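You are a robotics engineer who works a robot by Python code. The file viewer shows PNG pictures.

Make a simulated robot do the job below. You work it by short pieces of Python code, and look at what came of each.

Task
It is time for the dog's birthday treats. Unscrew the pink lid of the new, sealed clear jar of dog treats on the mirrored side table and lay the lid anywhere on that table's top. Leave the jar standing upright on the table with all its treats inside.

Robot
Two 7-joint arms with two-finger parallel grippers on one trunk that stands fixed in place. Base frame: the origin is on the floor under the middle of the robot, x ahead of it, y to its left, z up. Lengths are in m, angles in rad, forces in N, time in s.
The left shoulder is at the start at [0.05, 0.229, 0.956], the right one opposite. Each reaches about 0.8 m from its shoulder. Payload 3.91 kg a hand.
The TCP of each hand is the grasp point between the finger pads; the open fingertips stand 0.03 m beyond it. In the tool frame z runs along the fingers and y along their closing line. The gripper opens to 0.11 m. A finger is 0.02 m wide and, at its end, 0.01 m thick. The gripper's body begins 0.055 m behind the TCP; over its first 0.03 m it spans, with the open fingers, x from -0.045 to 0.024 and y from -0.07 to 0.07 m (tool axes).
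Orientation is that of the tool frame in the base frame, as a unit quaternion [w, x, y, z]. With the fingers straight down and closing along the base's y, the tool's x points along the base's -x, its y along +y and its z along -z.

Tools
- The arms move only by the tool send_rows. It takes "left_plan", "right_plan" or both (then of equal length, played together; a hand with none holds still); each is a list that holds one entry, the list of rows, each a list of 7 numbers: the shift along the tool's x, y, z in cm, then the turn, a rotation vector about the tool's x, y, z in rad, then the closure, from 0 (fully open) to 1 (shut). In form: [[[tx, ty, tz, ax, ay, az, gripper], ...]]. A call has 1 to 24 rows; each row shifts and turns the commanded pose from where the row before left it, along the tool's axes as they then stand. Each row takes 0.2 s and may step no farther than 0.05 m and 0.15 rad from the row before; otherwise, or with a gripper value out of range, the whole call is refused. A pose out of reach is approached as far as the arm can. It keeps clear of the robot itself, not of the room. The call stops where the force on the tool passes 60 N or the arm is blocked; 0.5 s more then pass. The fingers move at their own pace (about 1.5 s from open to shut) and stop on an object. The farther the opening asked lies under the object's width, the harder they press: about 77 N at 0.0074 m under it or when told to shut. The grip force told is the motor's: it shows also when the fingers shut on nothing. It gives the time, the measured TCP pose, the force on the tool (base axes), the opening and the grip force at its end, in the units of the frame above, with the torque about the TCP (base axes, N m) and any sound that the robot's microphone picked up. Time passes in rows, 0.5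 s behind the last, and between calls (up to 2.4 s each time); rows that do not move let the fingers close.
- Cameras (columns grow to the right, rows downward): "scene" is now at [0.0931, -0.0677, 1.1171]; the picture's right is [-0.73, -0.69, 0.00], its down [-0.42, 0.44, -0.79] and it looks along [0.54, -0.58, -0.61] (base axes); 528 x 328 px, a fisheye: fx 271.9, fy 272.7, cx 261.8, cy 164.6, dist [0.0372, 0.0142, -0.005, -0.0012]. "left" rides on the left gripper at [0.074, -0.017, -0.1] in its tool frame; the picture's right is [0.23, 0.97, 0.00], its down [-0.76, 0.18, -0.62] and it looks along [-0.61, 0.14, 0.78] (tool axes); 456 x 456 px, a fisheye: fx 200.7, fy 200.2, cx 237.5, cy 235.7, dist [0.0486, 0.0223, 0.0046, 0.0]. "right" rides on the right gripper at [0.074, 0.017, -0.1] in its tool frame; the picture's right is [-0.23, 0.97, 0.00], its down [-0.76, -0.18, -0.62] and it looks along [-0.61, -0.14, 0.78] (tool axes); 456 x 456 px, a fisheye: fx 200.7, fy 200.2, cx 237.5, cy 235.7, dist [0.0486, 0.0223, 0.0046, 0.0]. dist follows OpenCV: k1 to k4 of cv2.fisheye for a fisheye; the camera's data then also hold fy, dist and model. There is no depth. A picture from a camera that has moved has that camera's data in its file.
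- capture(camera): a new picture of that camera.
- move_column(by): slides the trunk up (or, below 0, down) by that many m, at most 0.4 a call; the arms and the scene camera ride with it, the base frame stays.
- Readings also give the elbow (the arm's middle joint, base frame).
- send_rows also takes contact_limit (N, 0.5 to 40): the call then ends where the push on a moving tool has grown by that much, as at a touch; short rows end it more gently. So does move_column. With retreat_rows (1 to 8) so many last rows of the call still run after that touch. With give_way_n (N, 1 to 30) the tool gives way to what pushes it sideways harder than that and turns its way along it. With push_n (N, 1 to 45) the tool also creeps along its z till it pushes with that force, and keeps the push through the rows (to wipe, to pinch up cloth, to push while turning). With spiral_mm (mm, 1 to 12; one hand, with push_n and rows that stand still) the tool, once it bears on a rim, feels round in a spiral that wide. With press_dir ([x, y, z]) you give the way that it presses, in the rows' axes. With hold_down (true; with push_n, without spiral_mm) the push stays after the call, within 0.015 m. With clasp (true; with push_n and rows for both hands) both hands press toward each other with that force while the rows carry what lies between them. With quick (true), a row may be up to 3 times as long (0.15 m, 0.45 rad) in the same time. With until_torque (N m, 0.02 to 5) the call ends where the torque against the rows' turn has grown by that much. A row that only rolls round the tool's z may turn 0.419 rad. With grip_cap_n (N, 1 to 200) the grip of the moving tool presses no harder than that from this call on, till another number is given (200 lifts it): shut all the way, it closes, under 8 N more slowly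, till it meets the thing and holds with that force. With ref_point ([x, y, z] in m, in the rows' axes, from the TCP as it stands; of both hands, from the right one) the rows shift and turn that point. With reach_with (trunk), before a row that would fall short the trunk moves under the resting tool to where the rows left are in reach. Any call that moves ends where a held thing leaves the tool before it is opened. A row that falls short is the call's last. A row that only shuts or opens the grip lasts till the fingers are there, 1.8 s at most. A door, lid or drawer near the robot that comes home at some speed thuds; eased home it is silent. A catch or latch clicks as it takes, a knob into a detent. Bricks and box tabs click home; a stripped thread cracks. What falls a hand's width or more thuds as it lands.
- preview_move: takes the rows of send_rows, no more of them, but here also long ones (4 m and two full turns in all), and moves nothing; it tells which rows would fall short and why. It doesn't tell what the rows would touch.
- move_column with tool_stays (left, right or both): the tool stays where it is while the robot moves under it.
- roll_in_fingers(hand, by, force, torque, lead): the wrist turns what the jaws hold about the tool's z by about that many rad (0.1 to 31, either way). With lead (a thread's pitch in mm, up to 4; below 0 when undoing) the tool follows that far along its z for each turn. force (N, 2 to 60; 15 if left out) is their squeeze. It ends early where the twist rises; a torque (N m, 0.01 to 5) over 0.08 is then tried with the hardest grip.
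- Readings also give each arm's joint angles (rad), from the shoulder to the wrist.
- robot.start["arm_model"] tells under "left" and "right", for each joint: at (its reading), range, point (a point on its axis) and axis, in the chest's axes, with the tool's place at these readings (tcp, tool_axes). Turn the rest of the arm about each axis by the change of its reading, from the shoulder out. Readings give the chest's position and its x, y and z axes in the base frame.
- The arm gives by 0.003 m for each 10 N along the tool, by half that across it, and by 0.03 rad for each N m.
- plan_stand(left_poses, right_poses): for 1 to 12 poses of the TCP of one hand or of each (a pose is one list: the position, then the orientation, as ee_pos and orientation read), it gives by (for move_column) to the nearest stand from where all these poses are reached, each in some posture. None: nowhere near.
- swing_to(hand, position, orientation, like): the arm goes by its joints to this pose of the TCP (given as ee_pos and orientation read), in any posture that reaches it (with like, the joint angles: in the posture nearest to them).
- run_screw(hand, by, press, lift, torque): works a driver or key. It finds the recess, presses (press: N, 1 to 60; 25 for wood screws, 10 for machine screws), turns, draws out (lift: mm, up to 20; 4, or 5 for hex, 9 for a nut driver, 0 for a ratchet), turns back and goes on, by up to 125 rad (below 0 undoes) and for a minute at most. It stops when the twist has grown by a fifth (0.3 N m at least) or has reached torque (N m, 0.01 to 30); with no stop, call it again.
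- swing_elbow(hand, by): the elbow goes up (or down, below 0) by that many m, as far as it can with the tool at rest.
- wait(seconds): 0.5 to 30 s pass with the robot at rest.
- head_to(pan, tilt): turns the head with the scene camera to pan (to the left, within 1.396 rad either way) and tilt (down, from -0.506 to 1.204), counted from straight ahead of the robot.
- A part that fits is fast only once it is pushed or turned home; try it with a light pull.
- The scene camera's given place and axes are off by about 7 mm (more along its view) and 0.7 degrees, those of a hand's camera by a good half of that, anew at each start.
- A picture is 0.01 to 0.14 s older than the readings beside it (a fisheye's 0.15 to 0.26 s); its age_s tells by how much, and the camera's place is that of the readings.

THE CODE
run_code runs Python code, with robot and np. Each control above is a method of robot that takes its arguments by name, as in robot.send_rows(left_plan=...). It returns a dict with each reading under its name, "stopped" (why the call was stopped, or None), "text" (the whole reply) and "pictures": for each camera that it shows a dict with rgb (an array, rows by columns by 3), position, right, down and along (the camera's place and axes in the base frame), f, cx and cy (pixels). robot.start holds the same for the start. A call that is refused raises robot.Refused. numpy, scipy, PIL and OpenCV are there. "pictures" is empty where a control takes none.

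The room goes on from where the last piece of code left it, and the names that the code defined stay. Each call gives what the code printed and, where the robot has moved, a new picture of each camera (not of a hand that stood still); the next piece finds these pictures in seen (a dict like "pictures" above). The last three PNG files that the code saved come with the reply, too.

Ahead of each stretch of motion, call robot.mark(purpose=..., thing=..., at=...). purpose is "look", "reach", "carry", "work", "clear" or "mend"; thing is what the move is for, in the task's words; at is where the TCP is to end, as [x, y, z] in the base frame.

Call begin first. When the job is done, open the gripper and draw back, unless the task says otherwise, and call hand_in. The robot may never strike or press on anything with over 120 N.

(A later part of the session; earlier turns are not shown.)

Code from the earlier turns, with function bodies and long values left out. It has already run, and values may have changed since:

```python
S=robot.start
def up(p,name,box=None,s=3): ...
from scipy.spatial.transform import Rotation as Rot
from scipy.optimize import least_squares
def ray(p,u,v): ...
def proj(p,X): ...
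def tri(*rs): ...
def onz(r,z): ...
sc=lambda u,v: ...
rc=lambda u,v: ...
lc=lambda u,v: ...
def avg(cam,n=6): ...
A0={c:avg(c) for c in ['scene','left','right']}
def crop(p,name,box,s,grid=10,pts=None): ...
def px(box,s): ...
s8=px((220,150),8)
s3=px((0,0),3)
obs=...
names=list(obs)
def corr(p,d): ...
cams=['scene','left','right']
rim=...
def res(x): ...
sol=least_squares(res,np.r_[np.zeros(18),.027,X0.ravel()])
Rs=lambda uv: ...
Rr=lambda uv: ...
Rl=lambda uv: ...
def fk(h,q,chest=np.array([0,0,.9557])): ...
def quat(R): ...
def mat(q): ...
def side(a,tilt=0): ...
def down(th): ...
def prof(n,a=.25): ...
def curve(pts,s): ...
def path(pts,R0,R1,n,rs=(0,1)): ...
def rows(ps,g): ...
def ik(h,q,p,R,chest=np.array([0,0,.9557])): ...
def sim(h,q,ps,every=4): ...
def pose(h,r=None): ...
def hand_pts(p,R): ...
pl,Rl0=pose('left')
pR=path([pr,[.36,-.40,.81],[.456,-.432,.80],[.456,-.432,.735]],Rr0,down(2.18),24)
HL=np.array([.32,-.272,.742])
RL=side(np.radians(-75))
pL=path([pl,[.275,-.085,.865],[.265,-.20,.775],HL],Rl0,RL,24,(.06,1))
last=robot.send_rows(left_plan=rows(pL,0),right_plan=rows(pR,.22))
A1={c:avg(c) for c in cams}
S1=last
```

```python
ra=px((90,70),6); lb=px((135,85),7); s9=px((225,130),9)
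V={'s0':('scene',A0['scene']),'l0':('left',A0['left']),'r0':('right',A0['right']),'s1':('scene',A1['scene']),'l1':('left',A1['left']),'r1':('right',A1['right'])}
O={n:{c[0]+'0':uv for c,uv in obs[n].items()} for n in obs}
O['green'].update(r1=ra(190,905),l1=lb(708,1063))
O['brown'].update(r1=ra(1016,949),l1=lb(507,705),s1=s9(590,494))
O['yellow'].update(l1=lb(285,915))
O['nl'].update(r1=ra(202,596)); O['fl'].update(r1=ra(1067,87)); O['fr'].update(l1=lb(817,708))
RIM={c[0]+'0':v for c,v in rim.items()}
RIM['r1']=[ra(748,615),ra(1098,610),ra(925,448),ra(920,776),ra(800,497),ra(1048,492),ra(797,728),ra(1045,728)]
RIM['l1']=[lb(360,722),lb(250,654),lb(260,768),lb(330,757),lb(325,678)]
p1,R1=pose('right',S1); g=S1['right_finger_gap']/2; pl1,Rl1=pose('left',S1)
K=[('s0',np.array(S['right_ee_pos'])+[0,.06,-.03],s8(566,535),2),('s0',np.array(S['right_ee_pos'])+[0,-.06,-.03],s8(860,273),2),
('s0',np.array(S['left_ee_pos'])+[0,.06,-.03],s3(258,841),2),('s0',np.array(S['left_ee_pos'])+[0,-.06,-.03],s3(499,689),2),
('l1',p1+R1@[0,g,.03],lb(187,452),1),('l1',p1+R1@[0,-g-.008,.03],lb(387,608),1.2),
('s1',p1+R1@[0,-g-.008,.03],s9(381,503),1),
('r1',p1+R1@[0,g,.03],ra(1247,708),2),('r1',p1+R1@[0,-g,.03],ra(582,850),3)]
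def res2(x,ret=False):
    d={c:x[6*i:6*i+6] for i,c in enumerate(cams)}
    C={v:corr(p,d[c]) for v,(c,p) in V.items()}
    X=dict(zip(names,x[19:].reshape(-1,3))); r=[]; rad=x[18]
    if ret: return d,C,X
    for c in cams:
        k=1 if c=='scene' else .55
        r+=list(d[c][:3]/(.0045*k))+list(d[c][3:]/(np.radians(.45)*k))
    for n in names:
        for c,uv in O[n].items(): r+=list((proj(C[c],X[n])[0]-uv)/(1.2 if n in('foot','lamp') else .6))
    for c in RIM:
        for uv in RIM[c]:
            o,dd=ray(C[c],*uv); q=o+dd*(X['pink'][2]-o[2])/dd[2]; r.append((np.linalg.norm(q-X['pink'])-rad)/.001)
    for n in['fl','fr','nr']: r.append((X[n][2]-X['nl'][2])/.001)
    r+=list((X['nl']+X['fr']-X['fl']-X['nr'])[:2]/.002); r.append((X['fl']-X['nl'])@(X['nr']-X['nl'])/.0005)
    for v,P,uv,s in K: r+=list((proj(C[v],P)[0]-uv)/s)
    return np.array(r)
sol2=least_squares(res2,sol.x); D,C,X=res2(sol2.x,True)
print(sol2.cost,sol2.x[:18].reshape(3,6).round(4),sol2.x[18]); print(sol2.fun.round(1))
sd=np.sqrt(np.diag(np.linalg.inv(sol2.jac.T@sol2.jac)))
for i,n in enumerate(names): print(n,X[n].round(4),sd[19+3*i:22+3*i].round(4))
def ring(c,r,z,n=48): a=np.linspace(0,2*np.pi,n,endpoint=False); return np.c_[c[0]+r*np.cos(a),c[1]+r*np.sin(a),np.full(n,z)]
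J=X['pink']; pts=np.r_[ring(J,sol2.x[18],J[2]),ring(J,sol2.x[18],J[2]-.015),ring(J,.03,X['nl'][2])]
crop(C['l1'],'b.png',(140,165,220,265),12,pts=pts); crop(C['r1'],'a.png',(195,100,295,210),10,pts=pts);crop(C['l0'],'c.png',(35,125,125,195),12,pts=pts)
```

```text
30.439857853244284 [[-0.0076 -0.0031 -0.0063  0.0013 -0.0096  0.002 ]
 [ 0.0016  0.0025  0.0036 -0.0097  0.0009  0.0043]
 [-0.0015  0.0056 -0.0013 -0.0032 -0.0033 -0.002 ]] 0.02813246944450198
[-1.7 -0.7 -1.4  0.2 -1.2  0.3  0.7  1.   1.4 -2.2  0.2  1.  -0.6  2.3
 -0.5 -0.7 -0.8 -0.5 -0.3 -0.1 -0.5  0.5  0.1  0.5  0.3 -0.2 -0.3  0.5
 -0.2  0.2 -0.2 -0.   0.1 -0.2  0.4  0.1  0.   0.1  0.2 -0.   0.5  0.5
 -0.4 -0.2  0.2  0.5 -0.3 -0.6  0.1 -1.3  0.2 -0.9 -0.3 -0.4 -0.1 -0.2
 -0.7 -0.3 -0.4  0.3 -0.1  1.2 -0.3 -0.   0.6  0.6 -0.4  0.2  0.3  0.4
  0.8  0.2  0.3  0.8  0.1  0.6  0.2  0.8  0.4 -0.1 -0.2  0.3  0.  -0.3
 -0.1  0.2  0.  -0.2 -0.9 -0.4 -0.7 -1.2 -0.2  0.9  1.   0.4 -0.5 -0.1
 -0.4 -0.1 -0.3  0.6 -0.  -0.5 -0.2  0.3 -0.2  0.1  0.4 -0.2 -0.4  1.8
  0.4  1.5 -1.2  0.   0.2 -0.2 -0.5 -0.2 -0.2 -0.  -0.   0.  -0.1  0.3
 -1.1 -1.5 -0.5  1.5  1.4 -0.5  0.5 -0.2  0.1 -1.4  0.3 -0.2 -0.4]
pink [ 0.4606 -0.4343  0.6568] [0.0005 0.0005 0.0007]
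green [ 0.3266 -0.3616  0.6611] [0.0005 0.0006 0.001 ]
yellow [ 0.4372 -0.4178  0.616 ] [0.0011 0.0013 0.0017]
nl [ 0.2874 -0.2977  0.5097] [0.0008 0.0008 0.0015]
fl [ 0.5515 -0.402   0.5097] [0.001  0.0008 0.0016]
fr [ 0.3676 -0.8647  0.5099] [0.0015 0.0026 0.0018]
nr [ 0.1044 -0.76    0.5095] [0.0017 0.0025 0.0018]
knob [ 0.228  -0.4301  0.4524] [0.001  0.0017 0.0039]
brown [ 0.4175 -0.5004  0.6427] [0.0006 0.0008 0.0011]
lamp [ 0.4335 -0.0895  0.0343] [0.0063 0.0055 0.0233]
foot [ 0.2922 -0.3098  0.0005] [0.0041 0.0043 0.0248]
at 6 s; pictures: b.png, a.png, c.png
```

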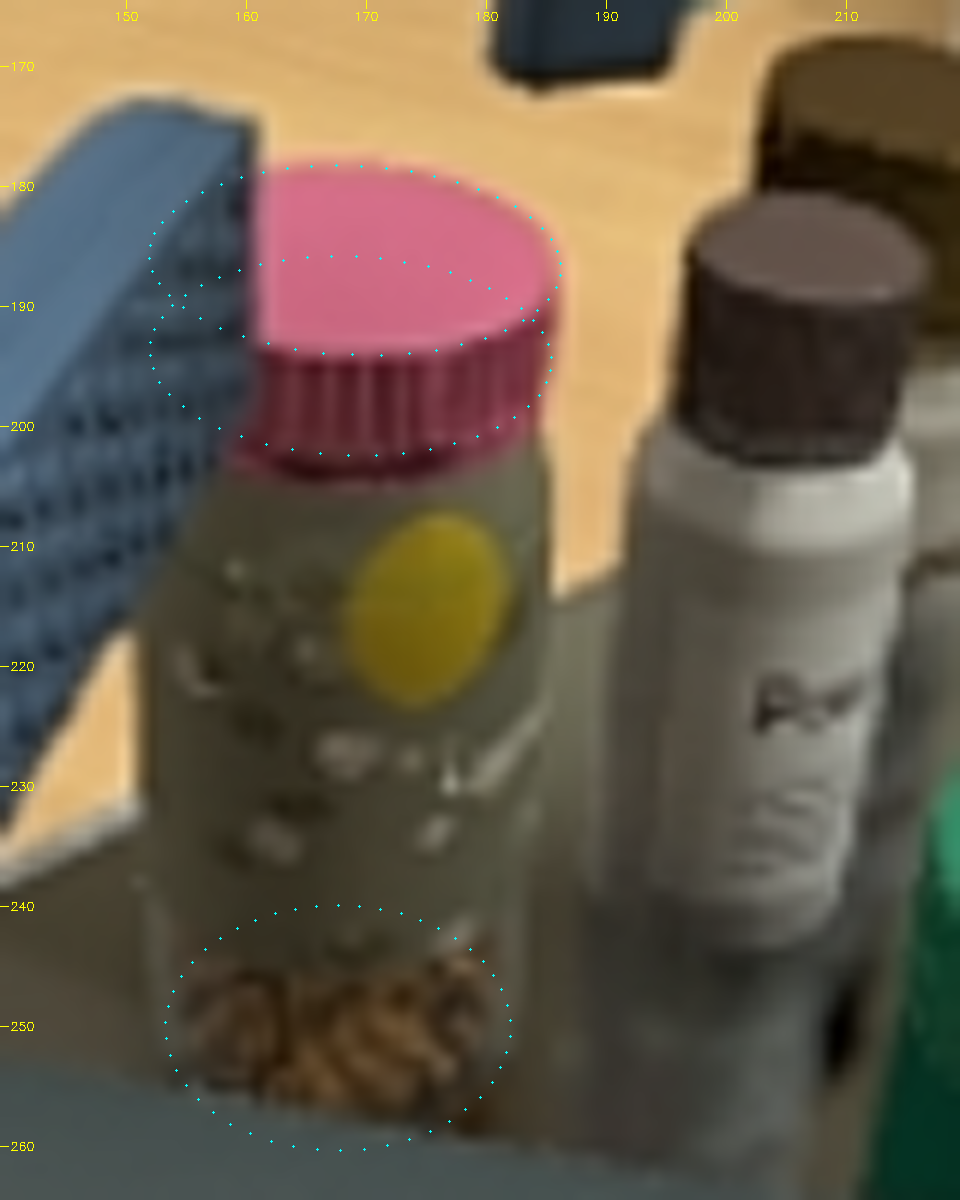

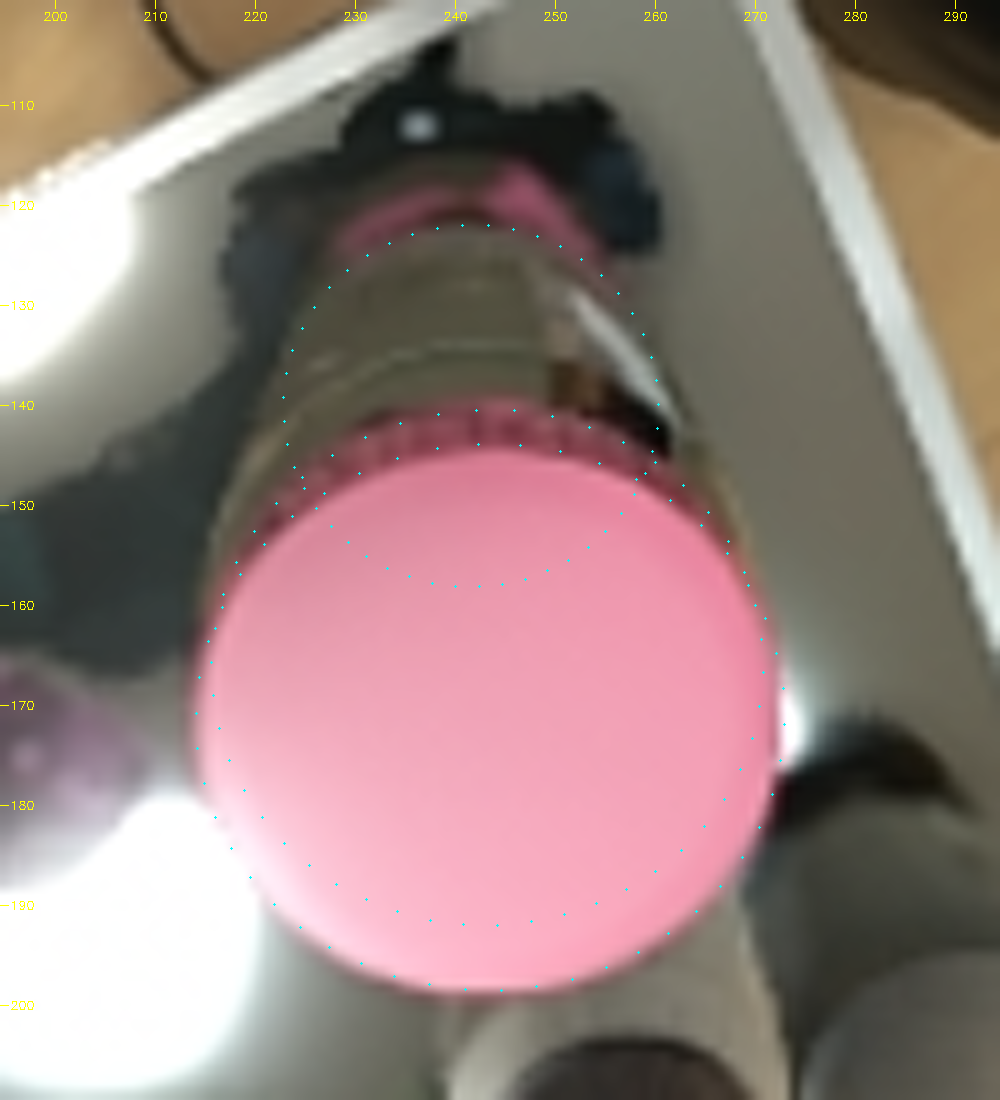

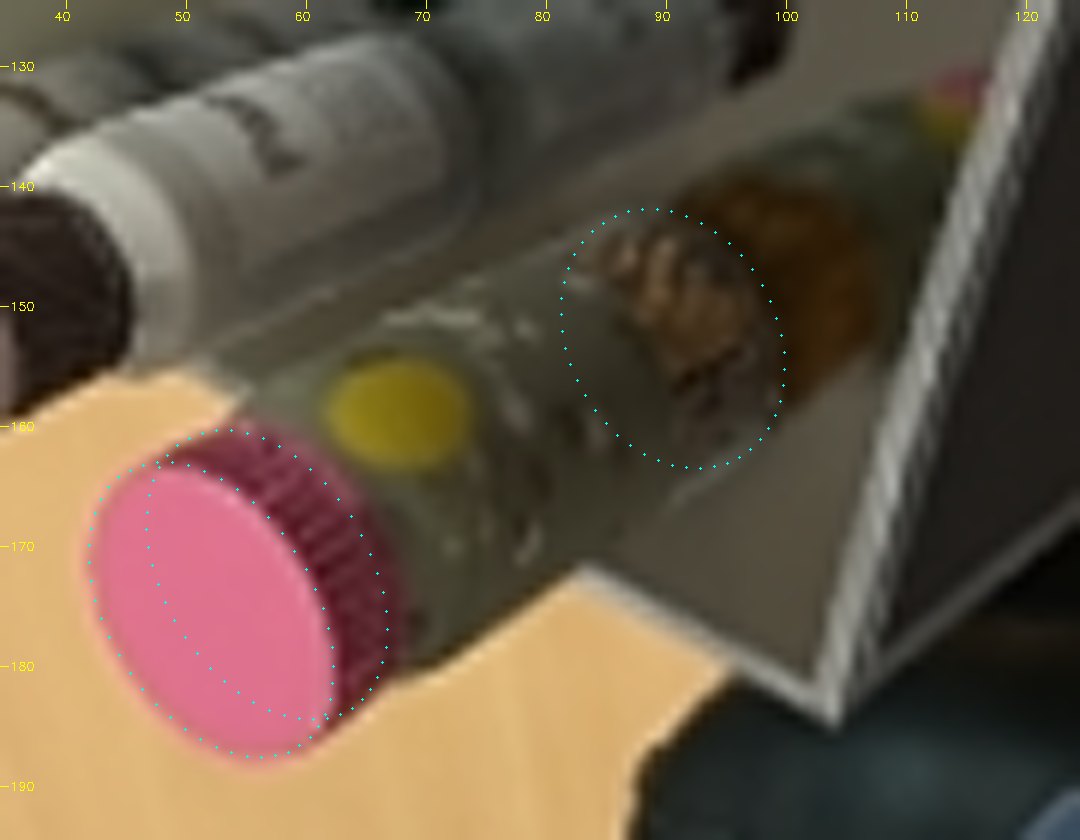

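```python
G=np.array([.4606,-.4343,.6732]); RG=down(2.18)
robot.mark(purpose='reach',thing='pink lid of the jar of dog treats',at=list(G))
cmdR=pR[-1]; cmdL=pL[-1]
ps=path([cmdR[0],[G[0],G[1],.715],G],RG,RG,6)
plan=rows(ps,.22); plan[0]+=[[0,0,0,0,0,0,.22],[0,0,0,0,0,0,1.]]
last=robot.send_rows(right_plan=plan,grip_cap_n=60); cmdR=ps[-1]
print(last['text'])
```

```text
time: 9.4
left_ee_pos: [0.3205, -0.2717, 0.7434]
left_orientation: [0.43, 0.563, -0.43, 0.56]
left_wrist_force: [1.0, -0.3, -0.4]
left_mean force: [-0.02, 0.03, -0.25]
left_ft_torque: [0.02, -0.01, 0.02]
left_finger_gap: 0.1101
left_grasp_force: 0.1
left_joint angles: [1.152, -0.047, -1.899, 1.662, -0.84, -0.574, -1.122]
left_elbow: [0.3291, 0.1942, 0.8241]
right_ee_pos: [0.4601, -0.435, 0.6727]
right_orientation: [0.001, 0.886, 0.464, -0.002]
right_wrist_force: [0.3, 0.7, 0.1]
right_mean force: [-0.13, 0.02, 0.13]
right_ft_torque: [-0.02, 0.04, 0.04]
right_finger_gap: 0.0551
right_grasp_force: 54.1
right_joint angles: [-0.958, 2.321, 0.209, 1.531, 2.196, -0.801, 2.335]
right_elbow: [0.2365, -0.4531, 1.0614]
right joints allow a turn about the tool's z of: [0.873, -5.411]
trunk travel left (down, up): [-0.176, 0.327]
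chest position: [-0.0004, -0.0004, 0.9555]
chest axes: [[1.0, 0.0, 0.0], [0.0, 1.0, 0.0], [0.0, 0.0, 1.0]]
head pan, tilt: [-0.813, 0.654]
at 9 s; pictures: scene, right, left
```

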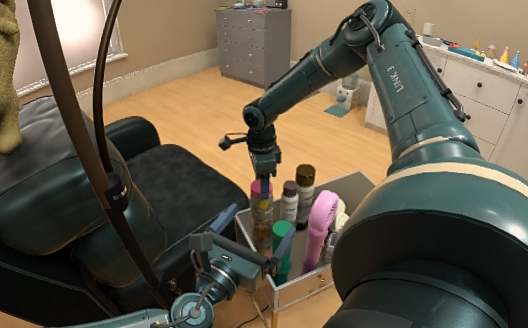

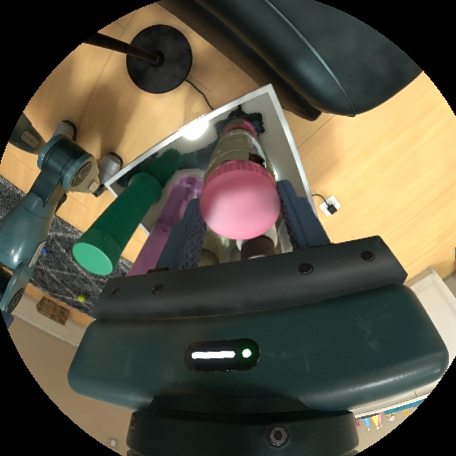

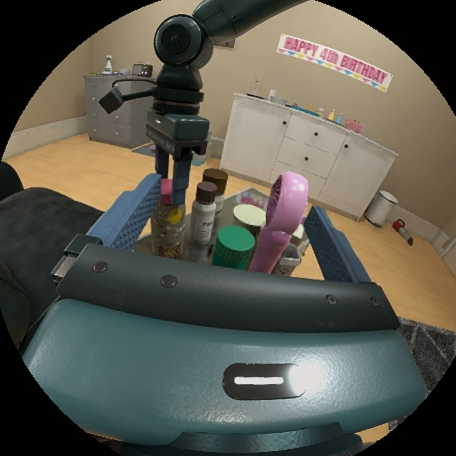

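```python
S2=last; A2={c:corr(avg(c,4),D[c]) for c in cams}
crop(A2['left'],'b.png',(140,150,220,265),10,pts=pts); crop(A2['right'],'a.png',(160,110,320,270),7,pts=pts)
pl2,Rl2=pose('left'); HR=np.r_[pl2[:2],.85]
ps=path([G,[G[0],G[1],.76],[.44,-.41,.853],[.347,-.368,.853],HR],RG,RG,18)
for p,R in ps:
    t=Rl2.T@(np.r_[p[:2],pl2[2]]-pl2)
    dfi=min(np.hypot(t[1]-np.clip(t[1],*yy),t[2]-np.clip(t[2],-.06,.03)) for yy in((.055,.075),(-.075,-.055)))-.031
    print(p.round(3),'bottom',round(p[2]-.163,3),'green',round(np.linalg.norm(p[:2]-X['green'][:2])-.054,3),'finger',round(dfi,3))
print(robot.preview_move(right_plan=rows(ps,1))['text'])
```

```text
[ 0.461 -0.434  0.673] bottom 0.51 green 0.098 finger 0.133
[ 0.461 -0.434  0.677] bottom 0.514 green 0.098 finger 0.133
[ 0.461 -0.434  0.69 ] bottom 0.527 green 0.098 finger 0.133
[ 0.46  -0.434  0.709] bottom 0.546 green 0.098 finger 0.133
[ 0.459 -0.433  0.732] bottom 0.569 green 0.096 finger 0.131
[ 0.457 -0.431  0.756] bottom 0.593 green 0.094 finger 0.129
[ 0.455 -0.427  0.781] bottom 0.618 green 0.09 finger 0.125
[ 0.451 -0.423  0.805] bottom 0.642 green 0.084 finger 0.119
[ 0.443 -0.416  0.827] bottom 0.664 green 0.074 finger 0.11
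[ 0.428 -0.406  0.844] bottom 0.681 green 0.057 finger 0.097
[ 0.407 -0.395  0.852] bottom 0.689 green 0.033 finger 0.081
[ 0.385 -0.385  0.853] bottom 0.69 green 0.009 finger 0.067
[ 0.366 -0.369  0.853] bottom 0.69 green -0.014 finger 0.053
[ 0.352 -0.349  0.852] bottom 0.689 green -0.026 finger 0.038
[ 0.34  -0.327  0.852] bottom 0.689 green -0.017 finger 0.027
[ 0.331 -0.306  0.851] bottom 0.688 green 0.002 finger 0.023
[ 0.325 -0.288  0.85 ] bottom 0.687 green 0.02 finger 0.024
[ 0.322 -0.276  0.85 ] bottom 0.687 green 0.032 finger 0.024
[ 0.32  -0.272  0.85 ] bottom 0.687 green 0.036 finger 0.024
every row is in reach
at 9 s; pictures: scene, b.png, a.png
```

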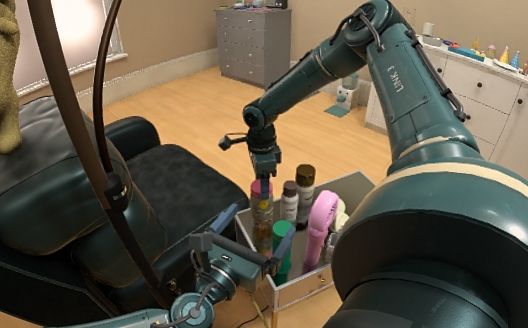

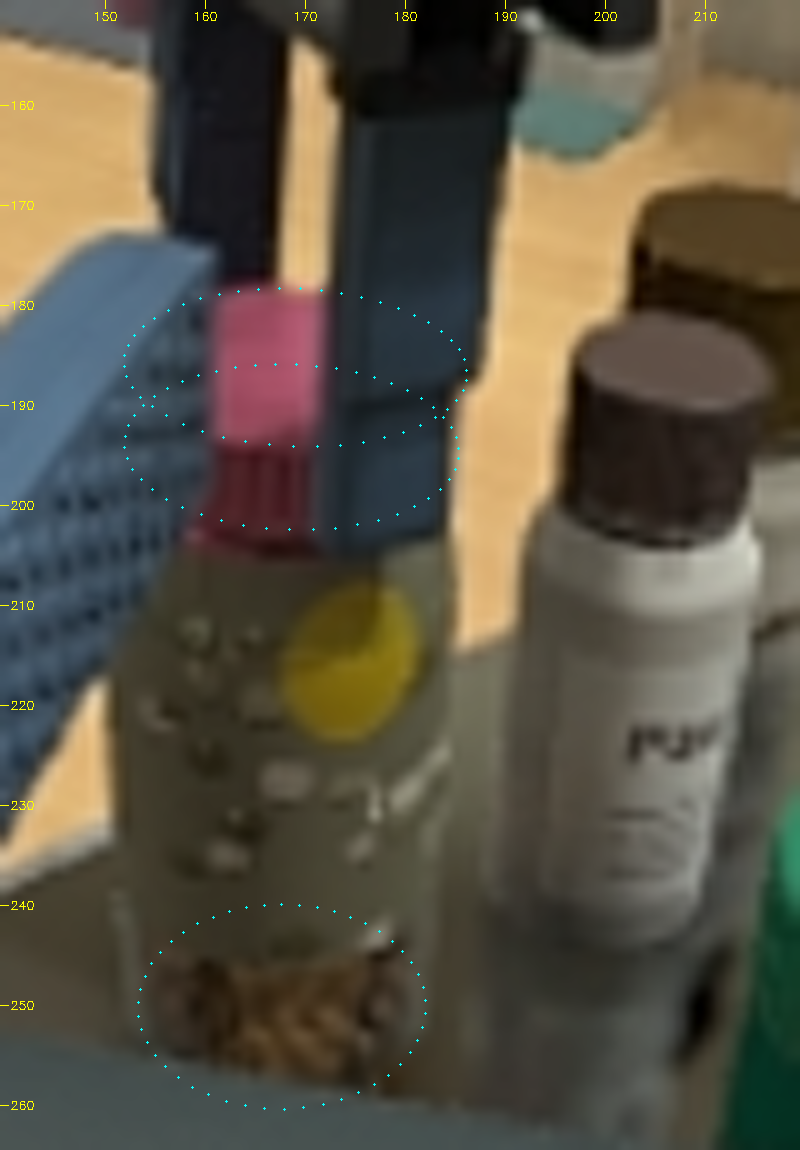

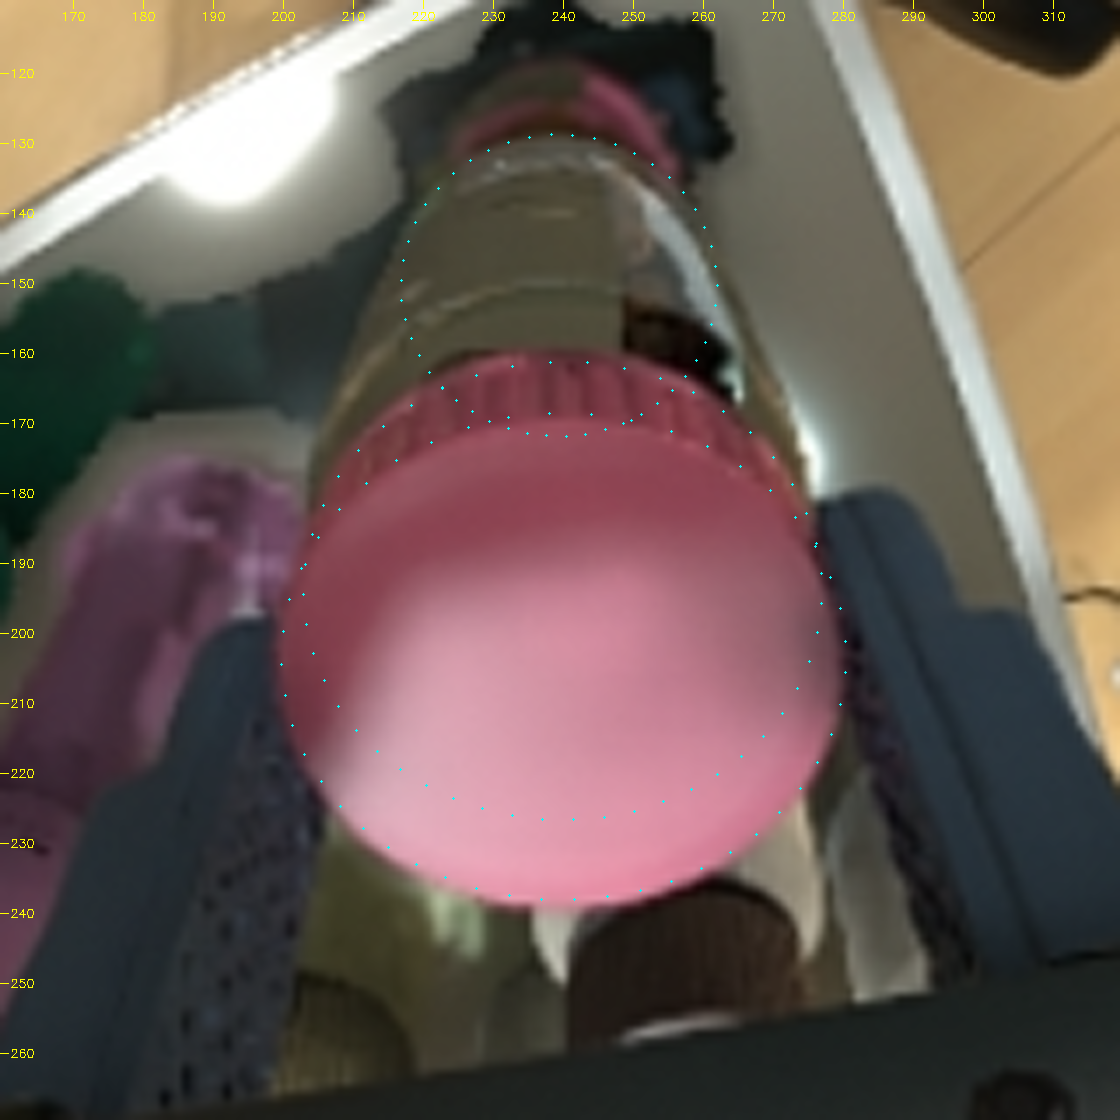

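```python
robot.mark(purpose='carry',thing='jar of dog treats',at=list(HR))
last=robot.send_rows(right_plan=rows(ps,1)); cmdR=ps[-1]; carry=ps
print(last['text'])
```

```text
time: 13.5
left_ee_pos: [0.3205, -0.2717, 0.7434]
left_orientation: [0.43, 0.563, -0.431, 0.559]
left_wrist_force: [0.5, 0.0, 0.6]
left_ft_torque: [-0.04, -0.01, 0.01]
left_finger_gap: 0.1101
left_grasp_force: 0.0
left_joint angles: [1.152, -0.047, -1.899, 1.662, -0.84, -0.574, -1.122]
left_elbow: [0.3291, 0.1942, 0.8241]
right_ee_pos: [0.3204, -0.2709, 0.8496]
right_orientation: [0.001, 0.886, 0.464, -0.002]
right_wrist_force: [-0.2, 0.2, -1.8]
right_ft_torque: [0.0, -0.01, 0.03]
right_finger_gap: 0.0551
right_grasp_force: 53.3
right_joint angles: [-0.178, 2.421, 0.215, 2.299, 2.238, -1.03, 2.887]
right_elbow: [0.1118, -0.4316, 1.1861]
right joints allow a turn about the tool's z of: [0.175, -6.109]
trunk travel left (down, up): [-0.176, 0.327]
chest position: [-0.0003, -0.0005, 0.9555]
chest axes: [[1.0, 0.0, -0.0001], [0.0, 1.0, 0.0001], [0.0001, -0.0001, 1.0]]
head pan, tilt: [-0.813, 0.654]
at 13 s; pictures: scene, right
```

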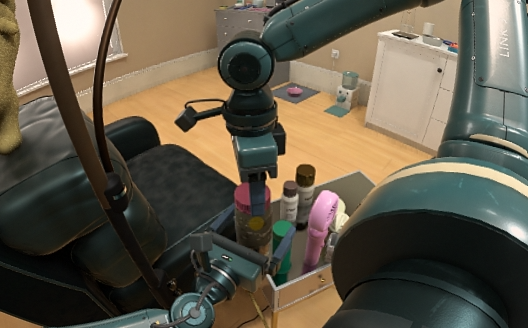

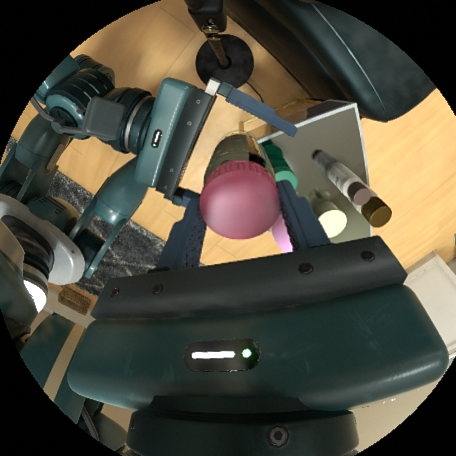

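```python
S3=last; A3={c:corr(avg(c,4),D[c]) for c in cams}
p3,_=pose('right')
pts3=np.r_[ring(p3,.028,p3[2]-.016),ring(p3,.028,p3[2]-.035),ring(p3,.031,.7434),ring(p3,.031,p3[2]-.163)]
crop(A3['left'],'b.png',(110,20,380,290),4,20,pts=pts3)
```

```text
at 13 s; pictures: b.png
```

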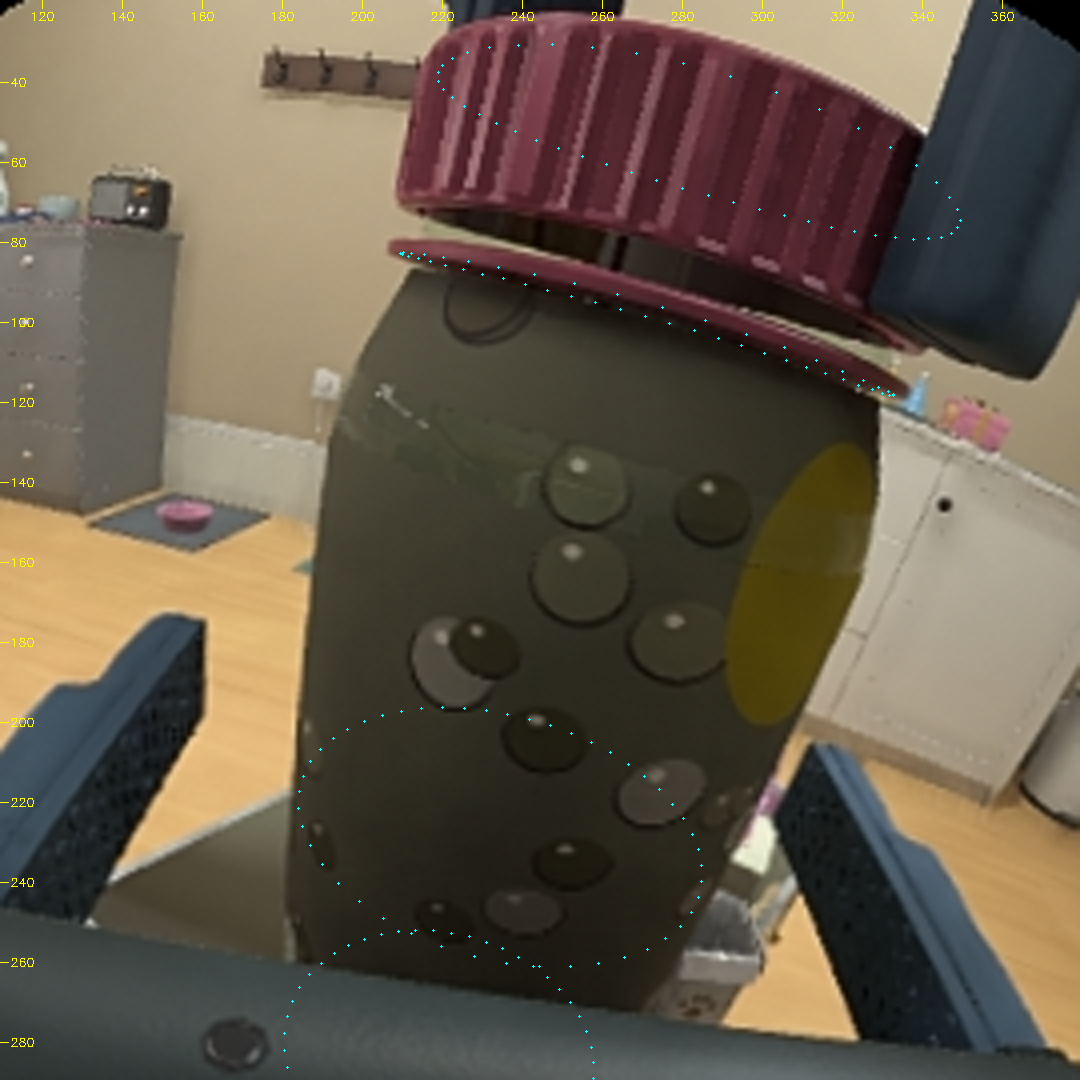

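```python
robot.mark(purpose='reach',thing='jar of dog treats',at=list(pl2))
last=robot.send_rows(left_plan=[[[0,0,0,0,0,0,1.]]*3],grip_cap_n=60)
print(last['text'])
```

```text
time: 16.0
left_ee_pos: [0.3205, -0.2708, 0.7428]
left_orientation: [0.429, 0.564, -0.432, 0.559]
left_wrist_force: [1.2, 0.3, 0.8]
left_mean force: [0.35, 0.17, 0.15]
left_ft_torque: [0.06, -0.03, 0.04]
left_finger_gap: 0.061
left_grasp_force: 52.7
left_joint angles: [1.152, -0.045, -1.901, 1.663, -0.836, -0.574, -1.124]
left_elbow: [0.3271, 0.1966, 0.8257]
right_ee_pos: [0.3204, -0.2709, 0.8492]
right_orientation: [0.0, 0.886, 0.464, -0.002]
right_wrist_force: [-1.2, -1.2, -2.0]
right_mean force: [-0.55, -0.12, -1.56]
right_ft_torque: [-0.13, 0.11, 0.01]
right_finger_gap: 0.0551
right_grasp_force: 53.2
right_joint angles: [-0.178, 2.419, 0.213, 2.299, 2.238, -1.03, 2.887]
right_elbow: [0.1114, -0.4312, 1.1817]
left joints allow a turn about the tool's z of: [2.443, -3.491]
trunk travel left (down, up): [-0.176, 0.327]
chest position: [-0.0003, -0.0004, 0.9555]
chest axes: [[1.0, 0.0, -0.0001], [0.0, 1.0, 0.0001], [0.0001, -0.0001, 1.0]]
head pan, tilt: [-0.813, 0.654]
at 16 s; pictures: scene, left
```

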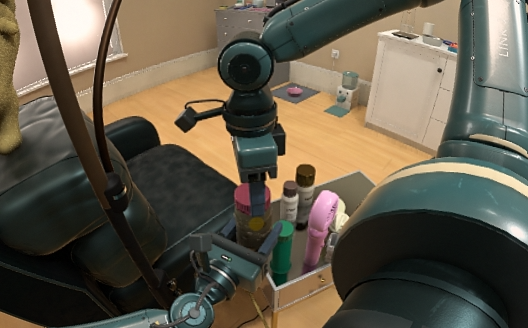

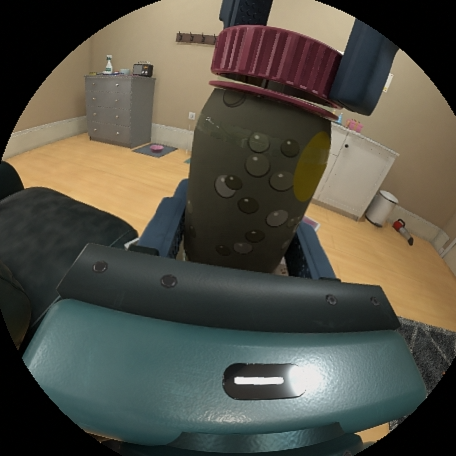

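```python
S4=last
robot.mark(purpose='work',thing='pink lid',at=list(HR+[0,0,.0005]))
def turnrows(ds,lead=.3): return [[[0,0,-lead*d/(2*np.pi),0,0,-d,1.] for d in ds]]
def apply(cmd,plan):
    p,R=cmd
    for r in plan[0]:
        p=p+R@np.array(r[:3])/100; R=R@Rot.from_rotvec(r[3:6]).as_matrix()
    return p,R
plan=turnrows([.05,.1,.12,.15,.15,.2,.2,.15])
last=robot.send_rows(right_plan=plan); cmdR=apply(cmdR,plan)
print(last['text'])
A=corr(avg('left',2),D['left']); crop(A,'b.png',(110,20,380,290),4,20,pts=pts3)
```

```text
time: 18.2
left_ee_pos: [0.3196, -0.2729, 0.7433]
left_orientation: [0.429, 0.563, -0.432, 0.559]
left_wrist_force: [0.9, -2.3, -0.3]
left_ft_torque: [0.22, 0.01, 0.03]
left_finger_gap: 0.0592
left_grasp_force: 58.5
left_joint angles: [1.154, -0.049, -1.901, 1.662, -0.836, -0.571, -1.124]
left_elbow: [0.3314, 0.1933, 0.8228]
right_ee_pos: [0.3198, -0.2714, 0.8496]
right_orientation: [0.001, 0.503, 0.864, 0.003]
right_wrist_force: [0.1, 2.3, 0.1]
right_ft_torque: [0.05, 0.07, -0.04]
right_finger_gap: 0.0551
right_grasp_force: 53.5
right_joint angles: [-0.257, 2.213, 0.377, 2.302, 2.089, -1.204, 1.895]
right_elbow: [0.1162, -0.4735, 1.1379]
right joints allow a turn about the tool's z of: [1.222, -5.061]
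trunk travel left (down, up): [-0.176, 0.327]
chest position: [-0.0004, -0.0005, 0.9555]
chest axes: [[1.0, 0.0, -0.0001], [0.0, 1.0, 0.0001], [0.0001, -0.0001, 1.0]]
head pan, tilt: [-0.813, 0.654]
at 18 s; pictures: scene, right, left, b.png
```

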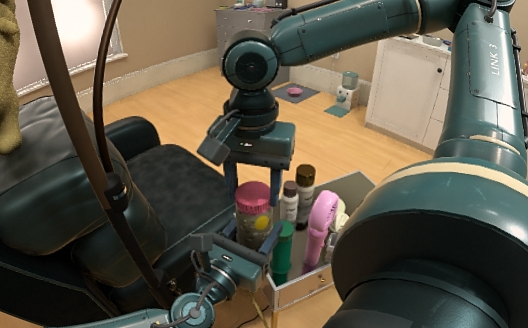

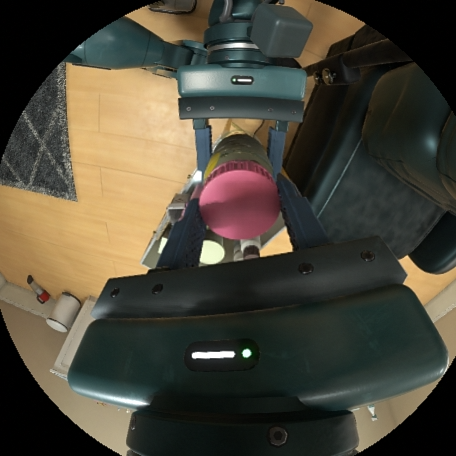

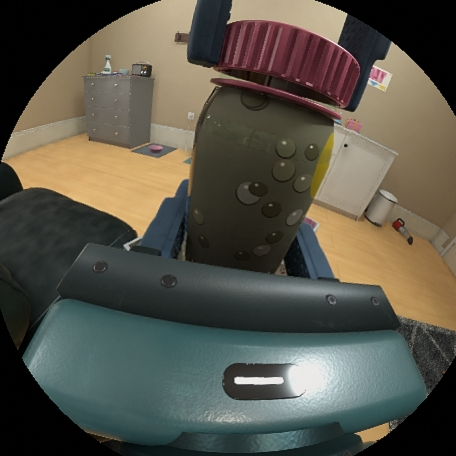

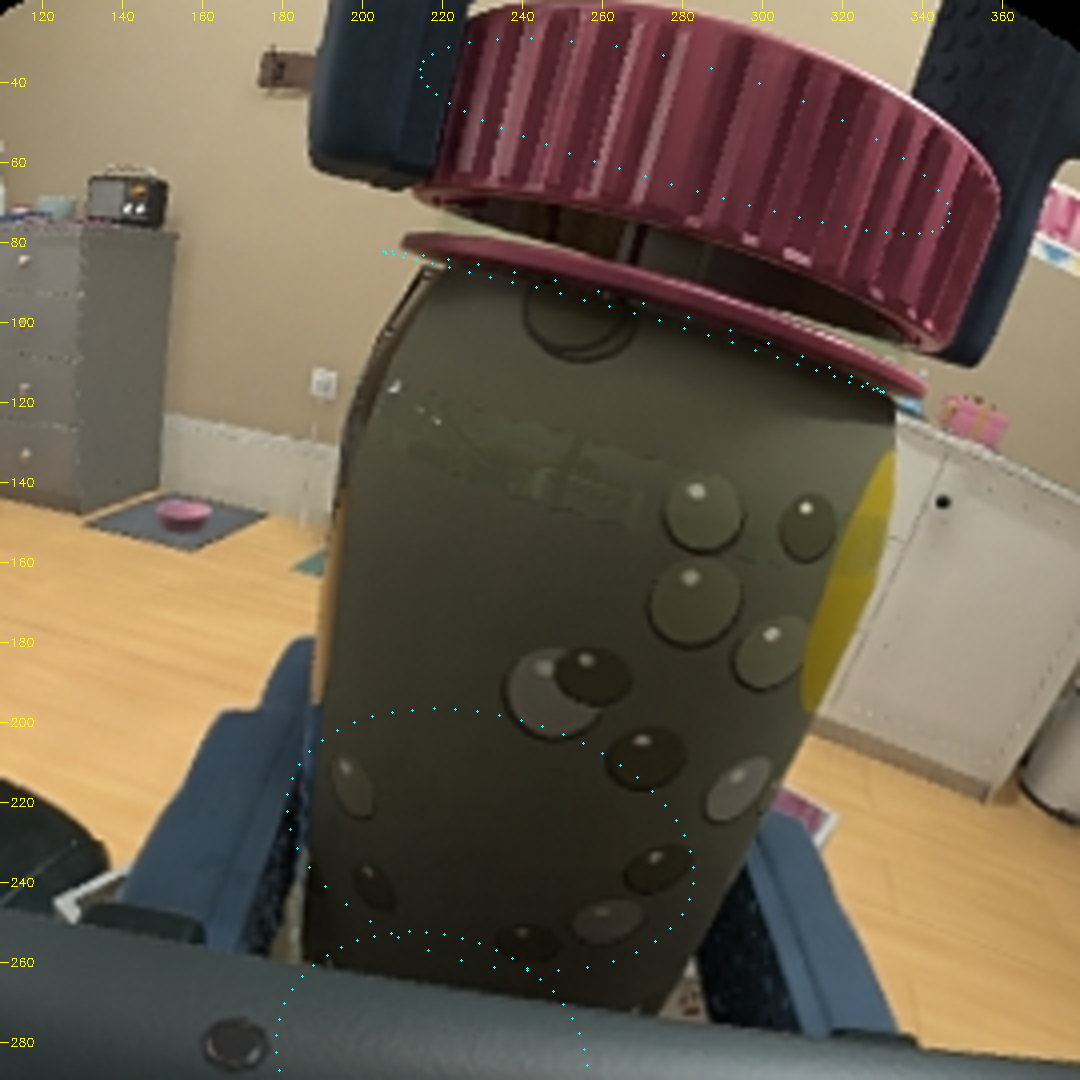

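```python
S5=last; A5={c:corr(avg(c,4),D[c]) for c in cams}
p5,R5=pose('right'); pl5,Rl5=pose('left')
pts5=np.r_[ring(p5,.028,p5[2]-.016),ring(p5,.028,p5[2]-.031)]
crop(A5['right'],'a.png',(160,100,320,270),6,pts=pts5)
crop(A3['right'],'c.png',(160,100,320,270),6,pts=np.r_[ring(p3,.028,p3[2]-.016),ring(p3,.028,p3[2]-.031)])
crop(A5['left'],'b.png',(150,0,400,280),4,20,pts=np.r_[pts5,ring(p5,.031,.79),ring(p5,.031,.7434),p5+np.array([[x,y,.03] for x in(-.01,.01) for y in(-.0375,-.0275,.0275,.0375)])@R5.T])
print(R5.round(3),Rl5.round(3))
```

```text
[[-0.494  0.87   0.005]
 [ 0.87   0.494  0.004]
 [ 0.001  0.006 -1.   ]] [[ 0.002 -0.966  0.259]
 [-0.007 -0.259 -0.966]
 [ 1.     0.    -0.007]]
at 18 s; pictures: a.png, c.png, b.png
```

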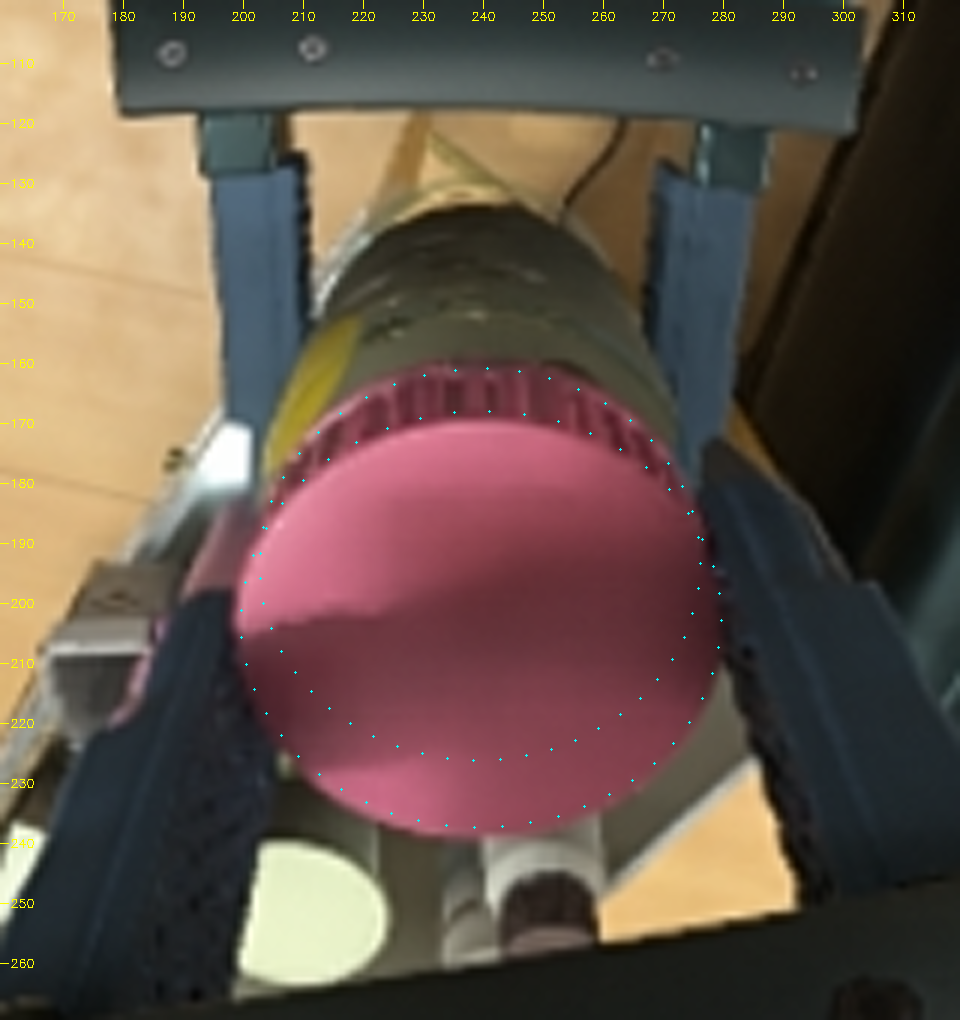

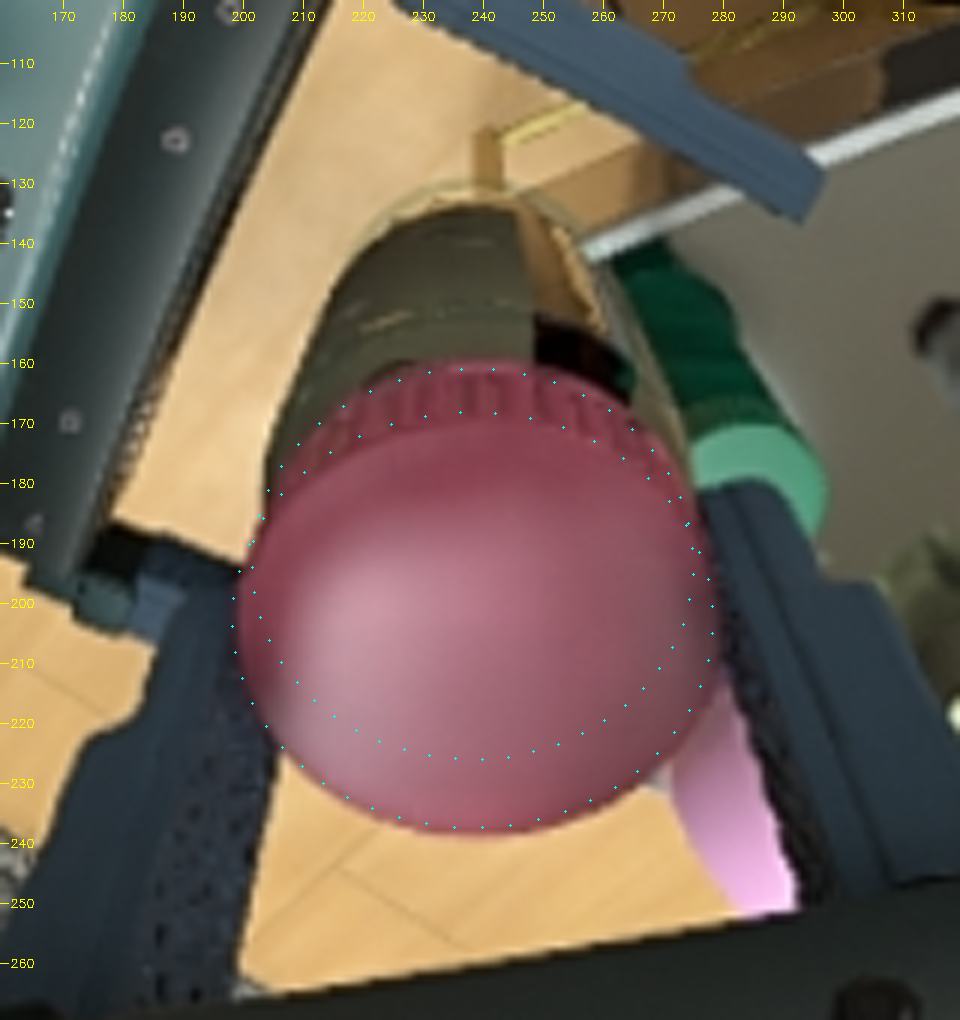

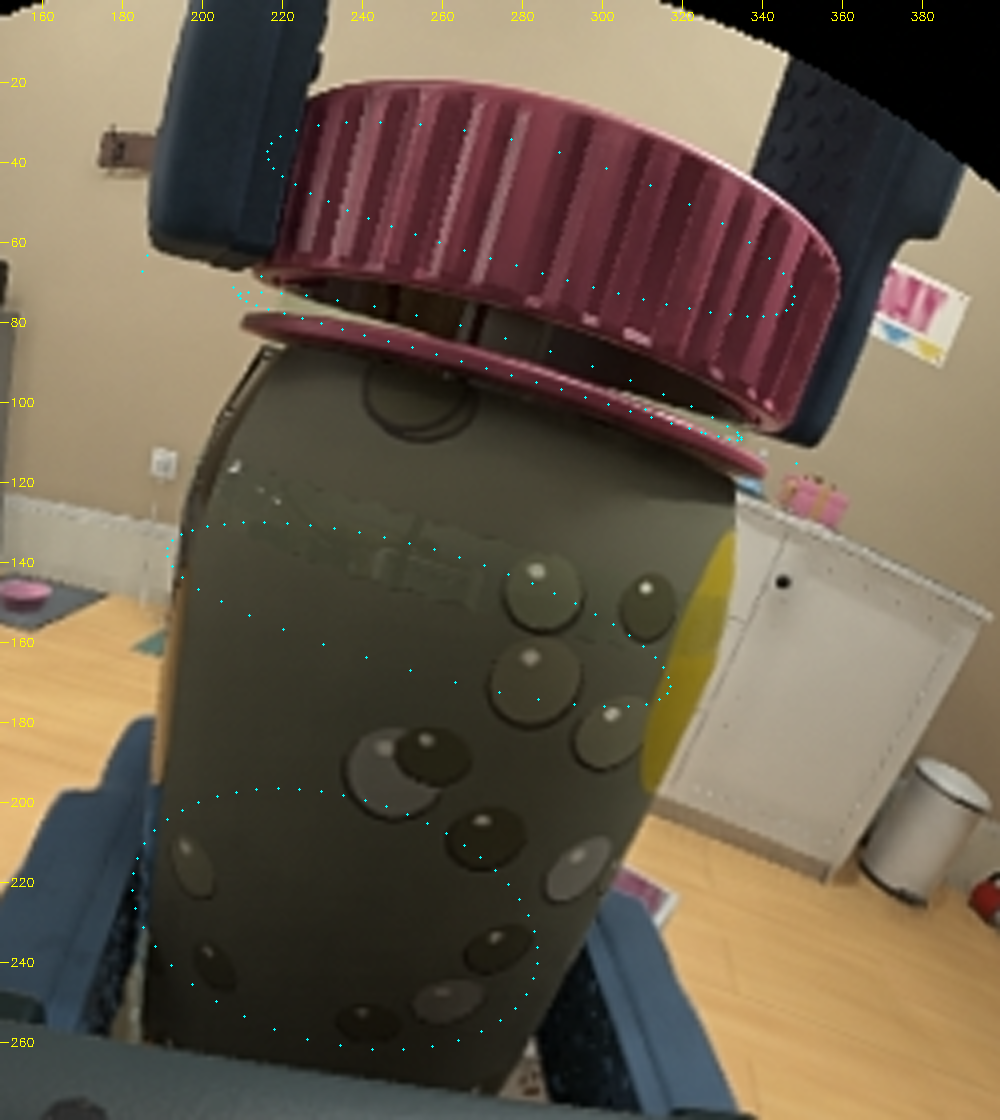

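```python
def forces(n=12):
    rs=[robot.capture(camera='scene') for i in range(n)]
    for k in('left_wrist_force','left_ft_torque','right_wrist_force','right_ft_torque'):
        if k in rs[0]: print(k,np.mean([r[k] for r in rs],0).round(2))
forces()
robot.mark(purpose='work',thing='pink lid',at=list(HR+[0,0,.002]))
plan=turnrows([.15,.3,.36,.36,.36,.36,.3,.15],.4)
last=robot.send_rows(right_plan=plan); cmdR=apply(cmdR,plan)
print(last['text']); forces()
A=corr(avg('left',2),D['left']); crop(A,'b.png',(150,0,400,280),4,20)
```

```text
time: 20.1
left_ee_pos: [0.3199, -0.2725, 0.7419]
left_orientation: [0.427, 0.564, -0.432, 0.558]
left_wrist_force: [0.0, -5.2, -0.3]
left_ft_torque: [0.33, -0.03, 0.07]
left_finger_gap: 0.0592
left_grasp_force: 58.6
left_joint angles: [1.159, -0.052, -1.901, 1.66, -0.824, -0.572, -1.129]
left_elbow: [0.3289, 0.1936, 0.8243]
right_ee_pos: [0.3203, -0.2711, 0.8521]
right_orientation: [0.005, -0.599, 0.801, 0.006]
right_wrist_force: [-1.5, 6.4, 0.1]
right_ft_torque: [0.28, 0.02, -0.05]
right_finger_gap: 0.0551
right_grasp_force: 53.6
right_joint angles: [-0.461, 2.026, 0.663, 2.297, 1.986, -1.407, -0.346]
right_elbow: [0.1282, -0.5022, 1.0817]
right joints allow a turn about the tool's z of: [3.665, -2.618]
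trunk travel left (down, up): [-0.176, 0.327]
chest position: [-0.0, 0.0, 0.9546]
chest axes: [[1.0, 0.0, -0.0001], [0.0, 1.0, 0.0002], [0.0001, -0.0002, 1.0]]
head pan, tilt: [-0.813, 0.654]
at 20 s; pictures: scene, right, left, b.png
```

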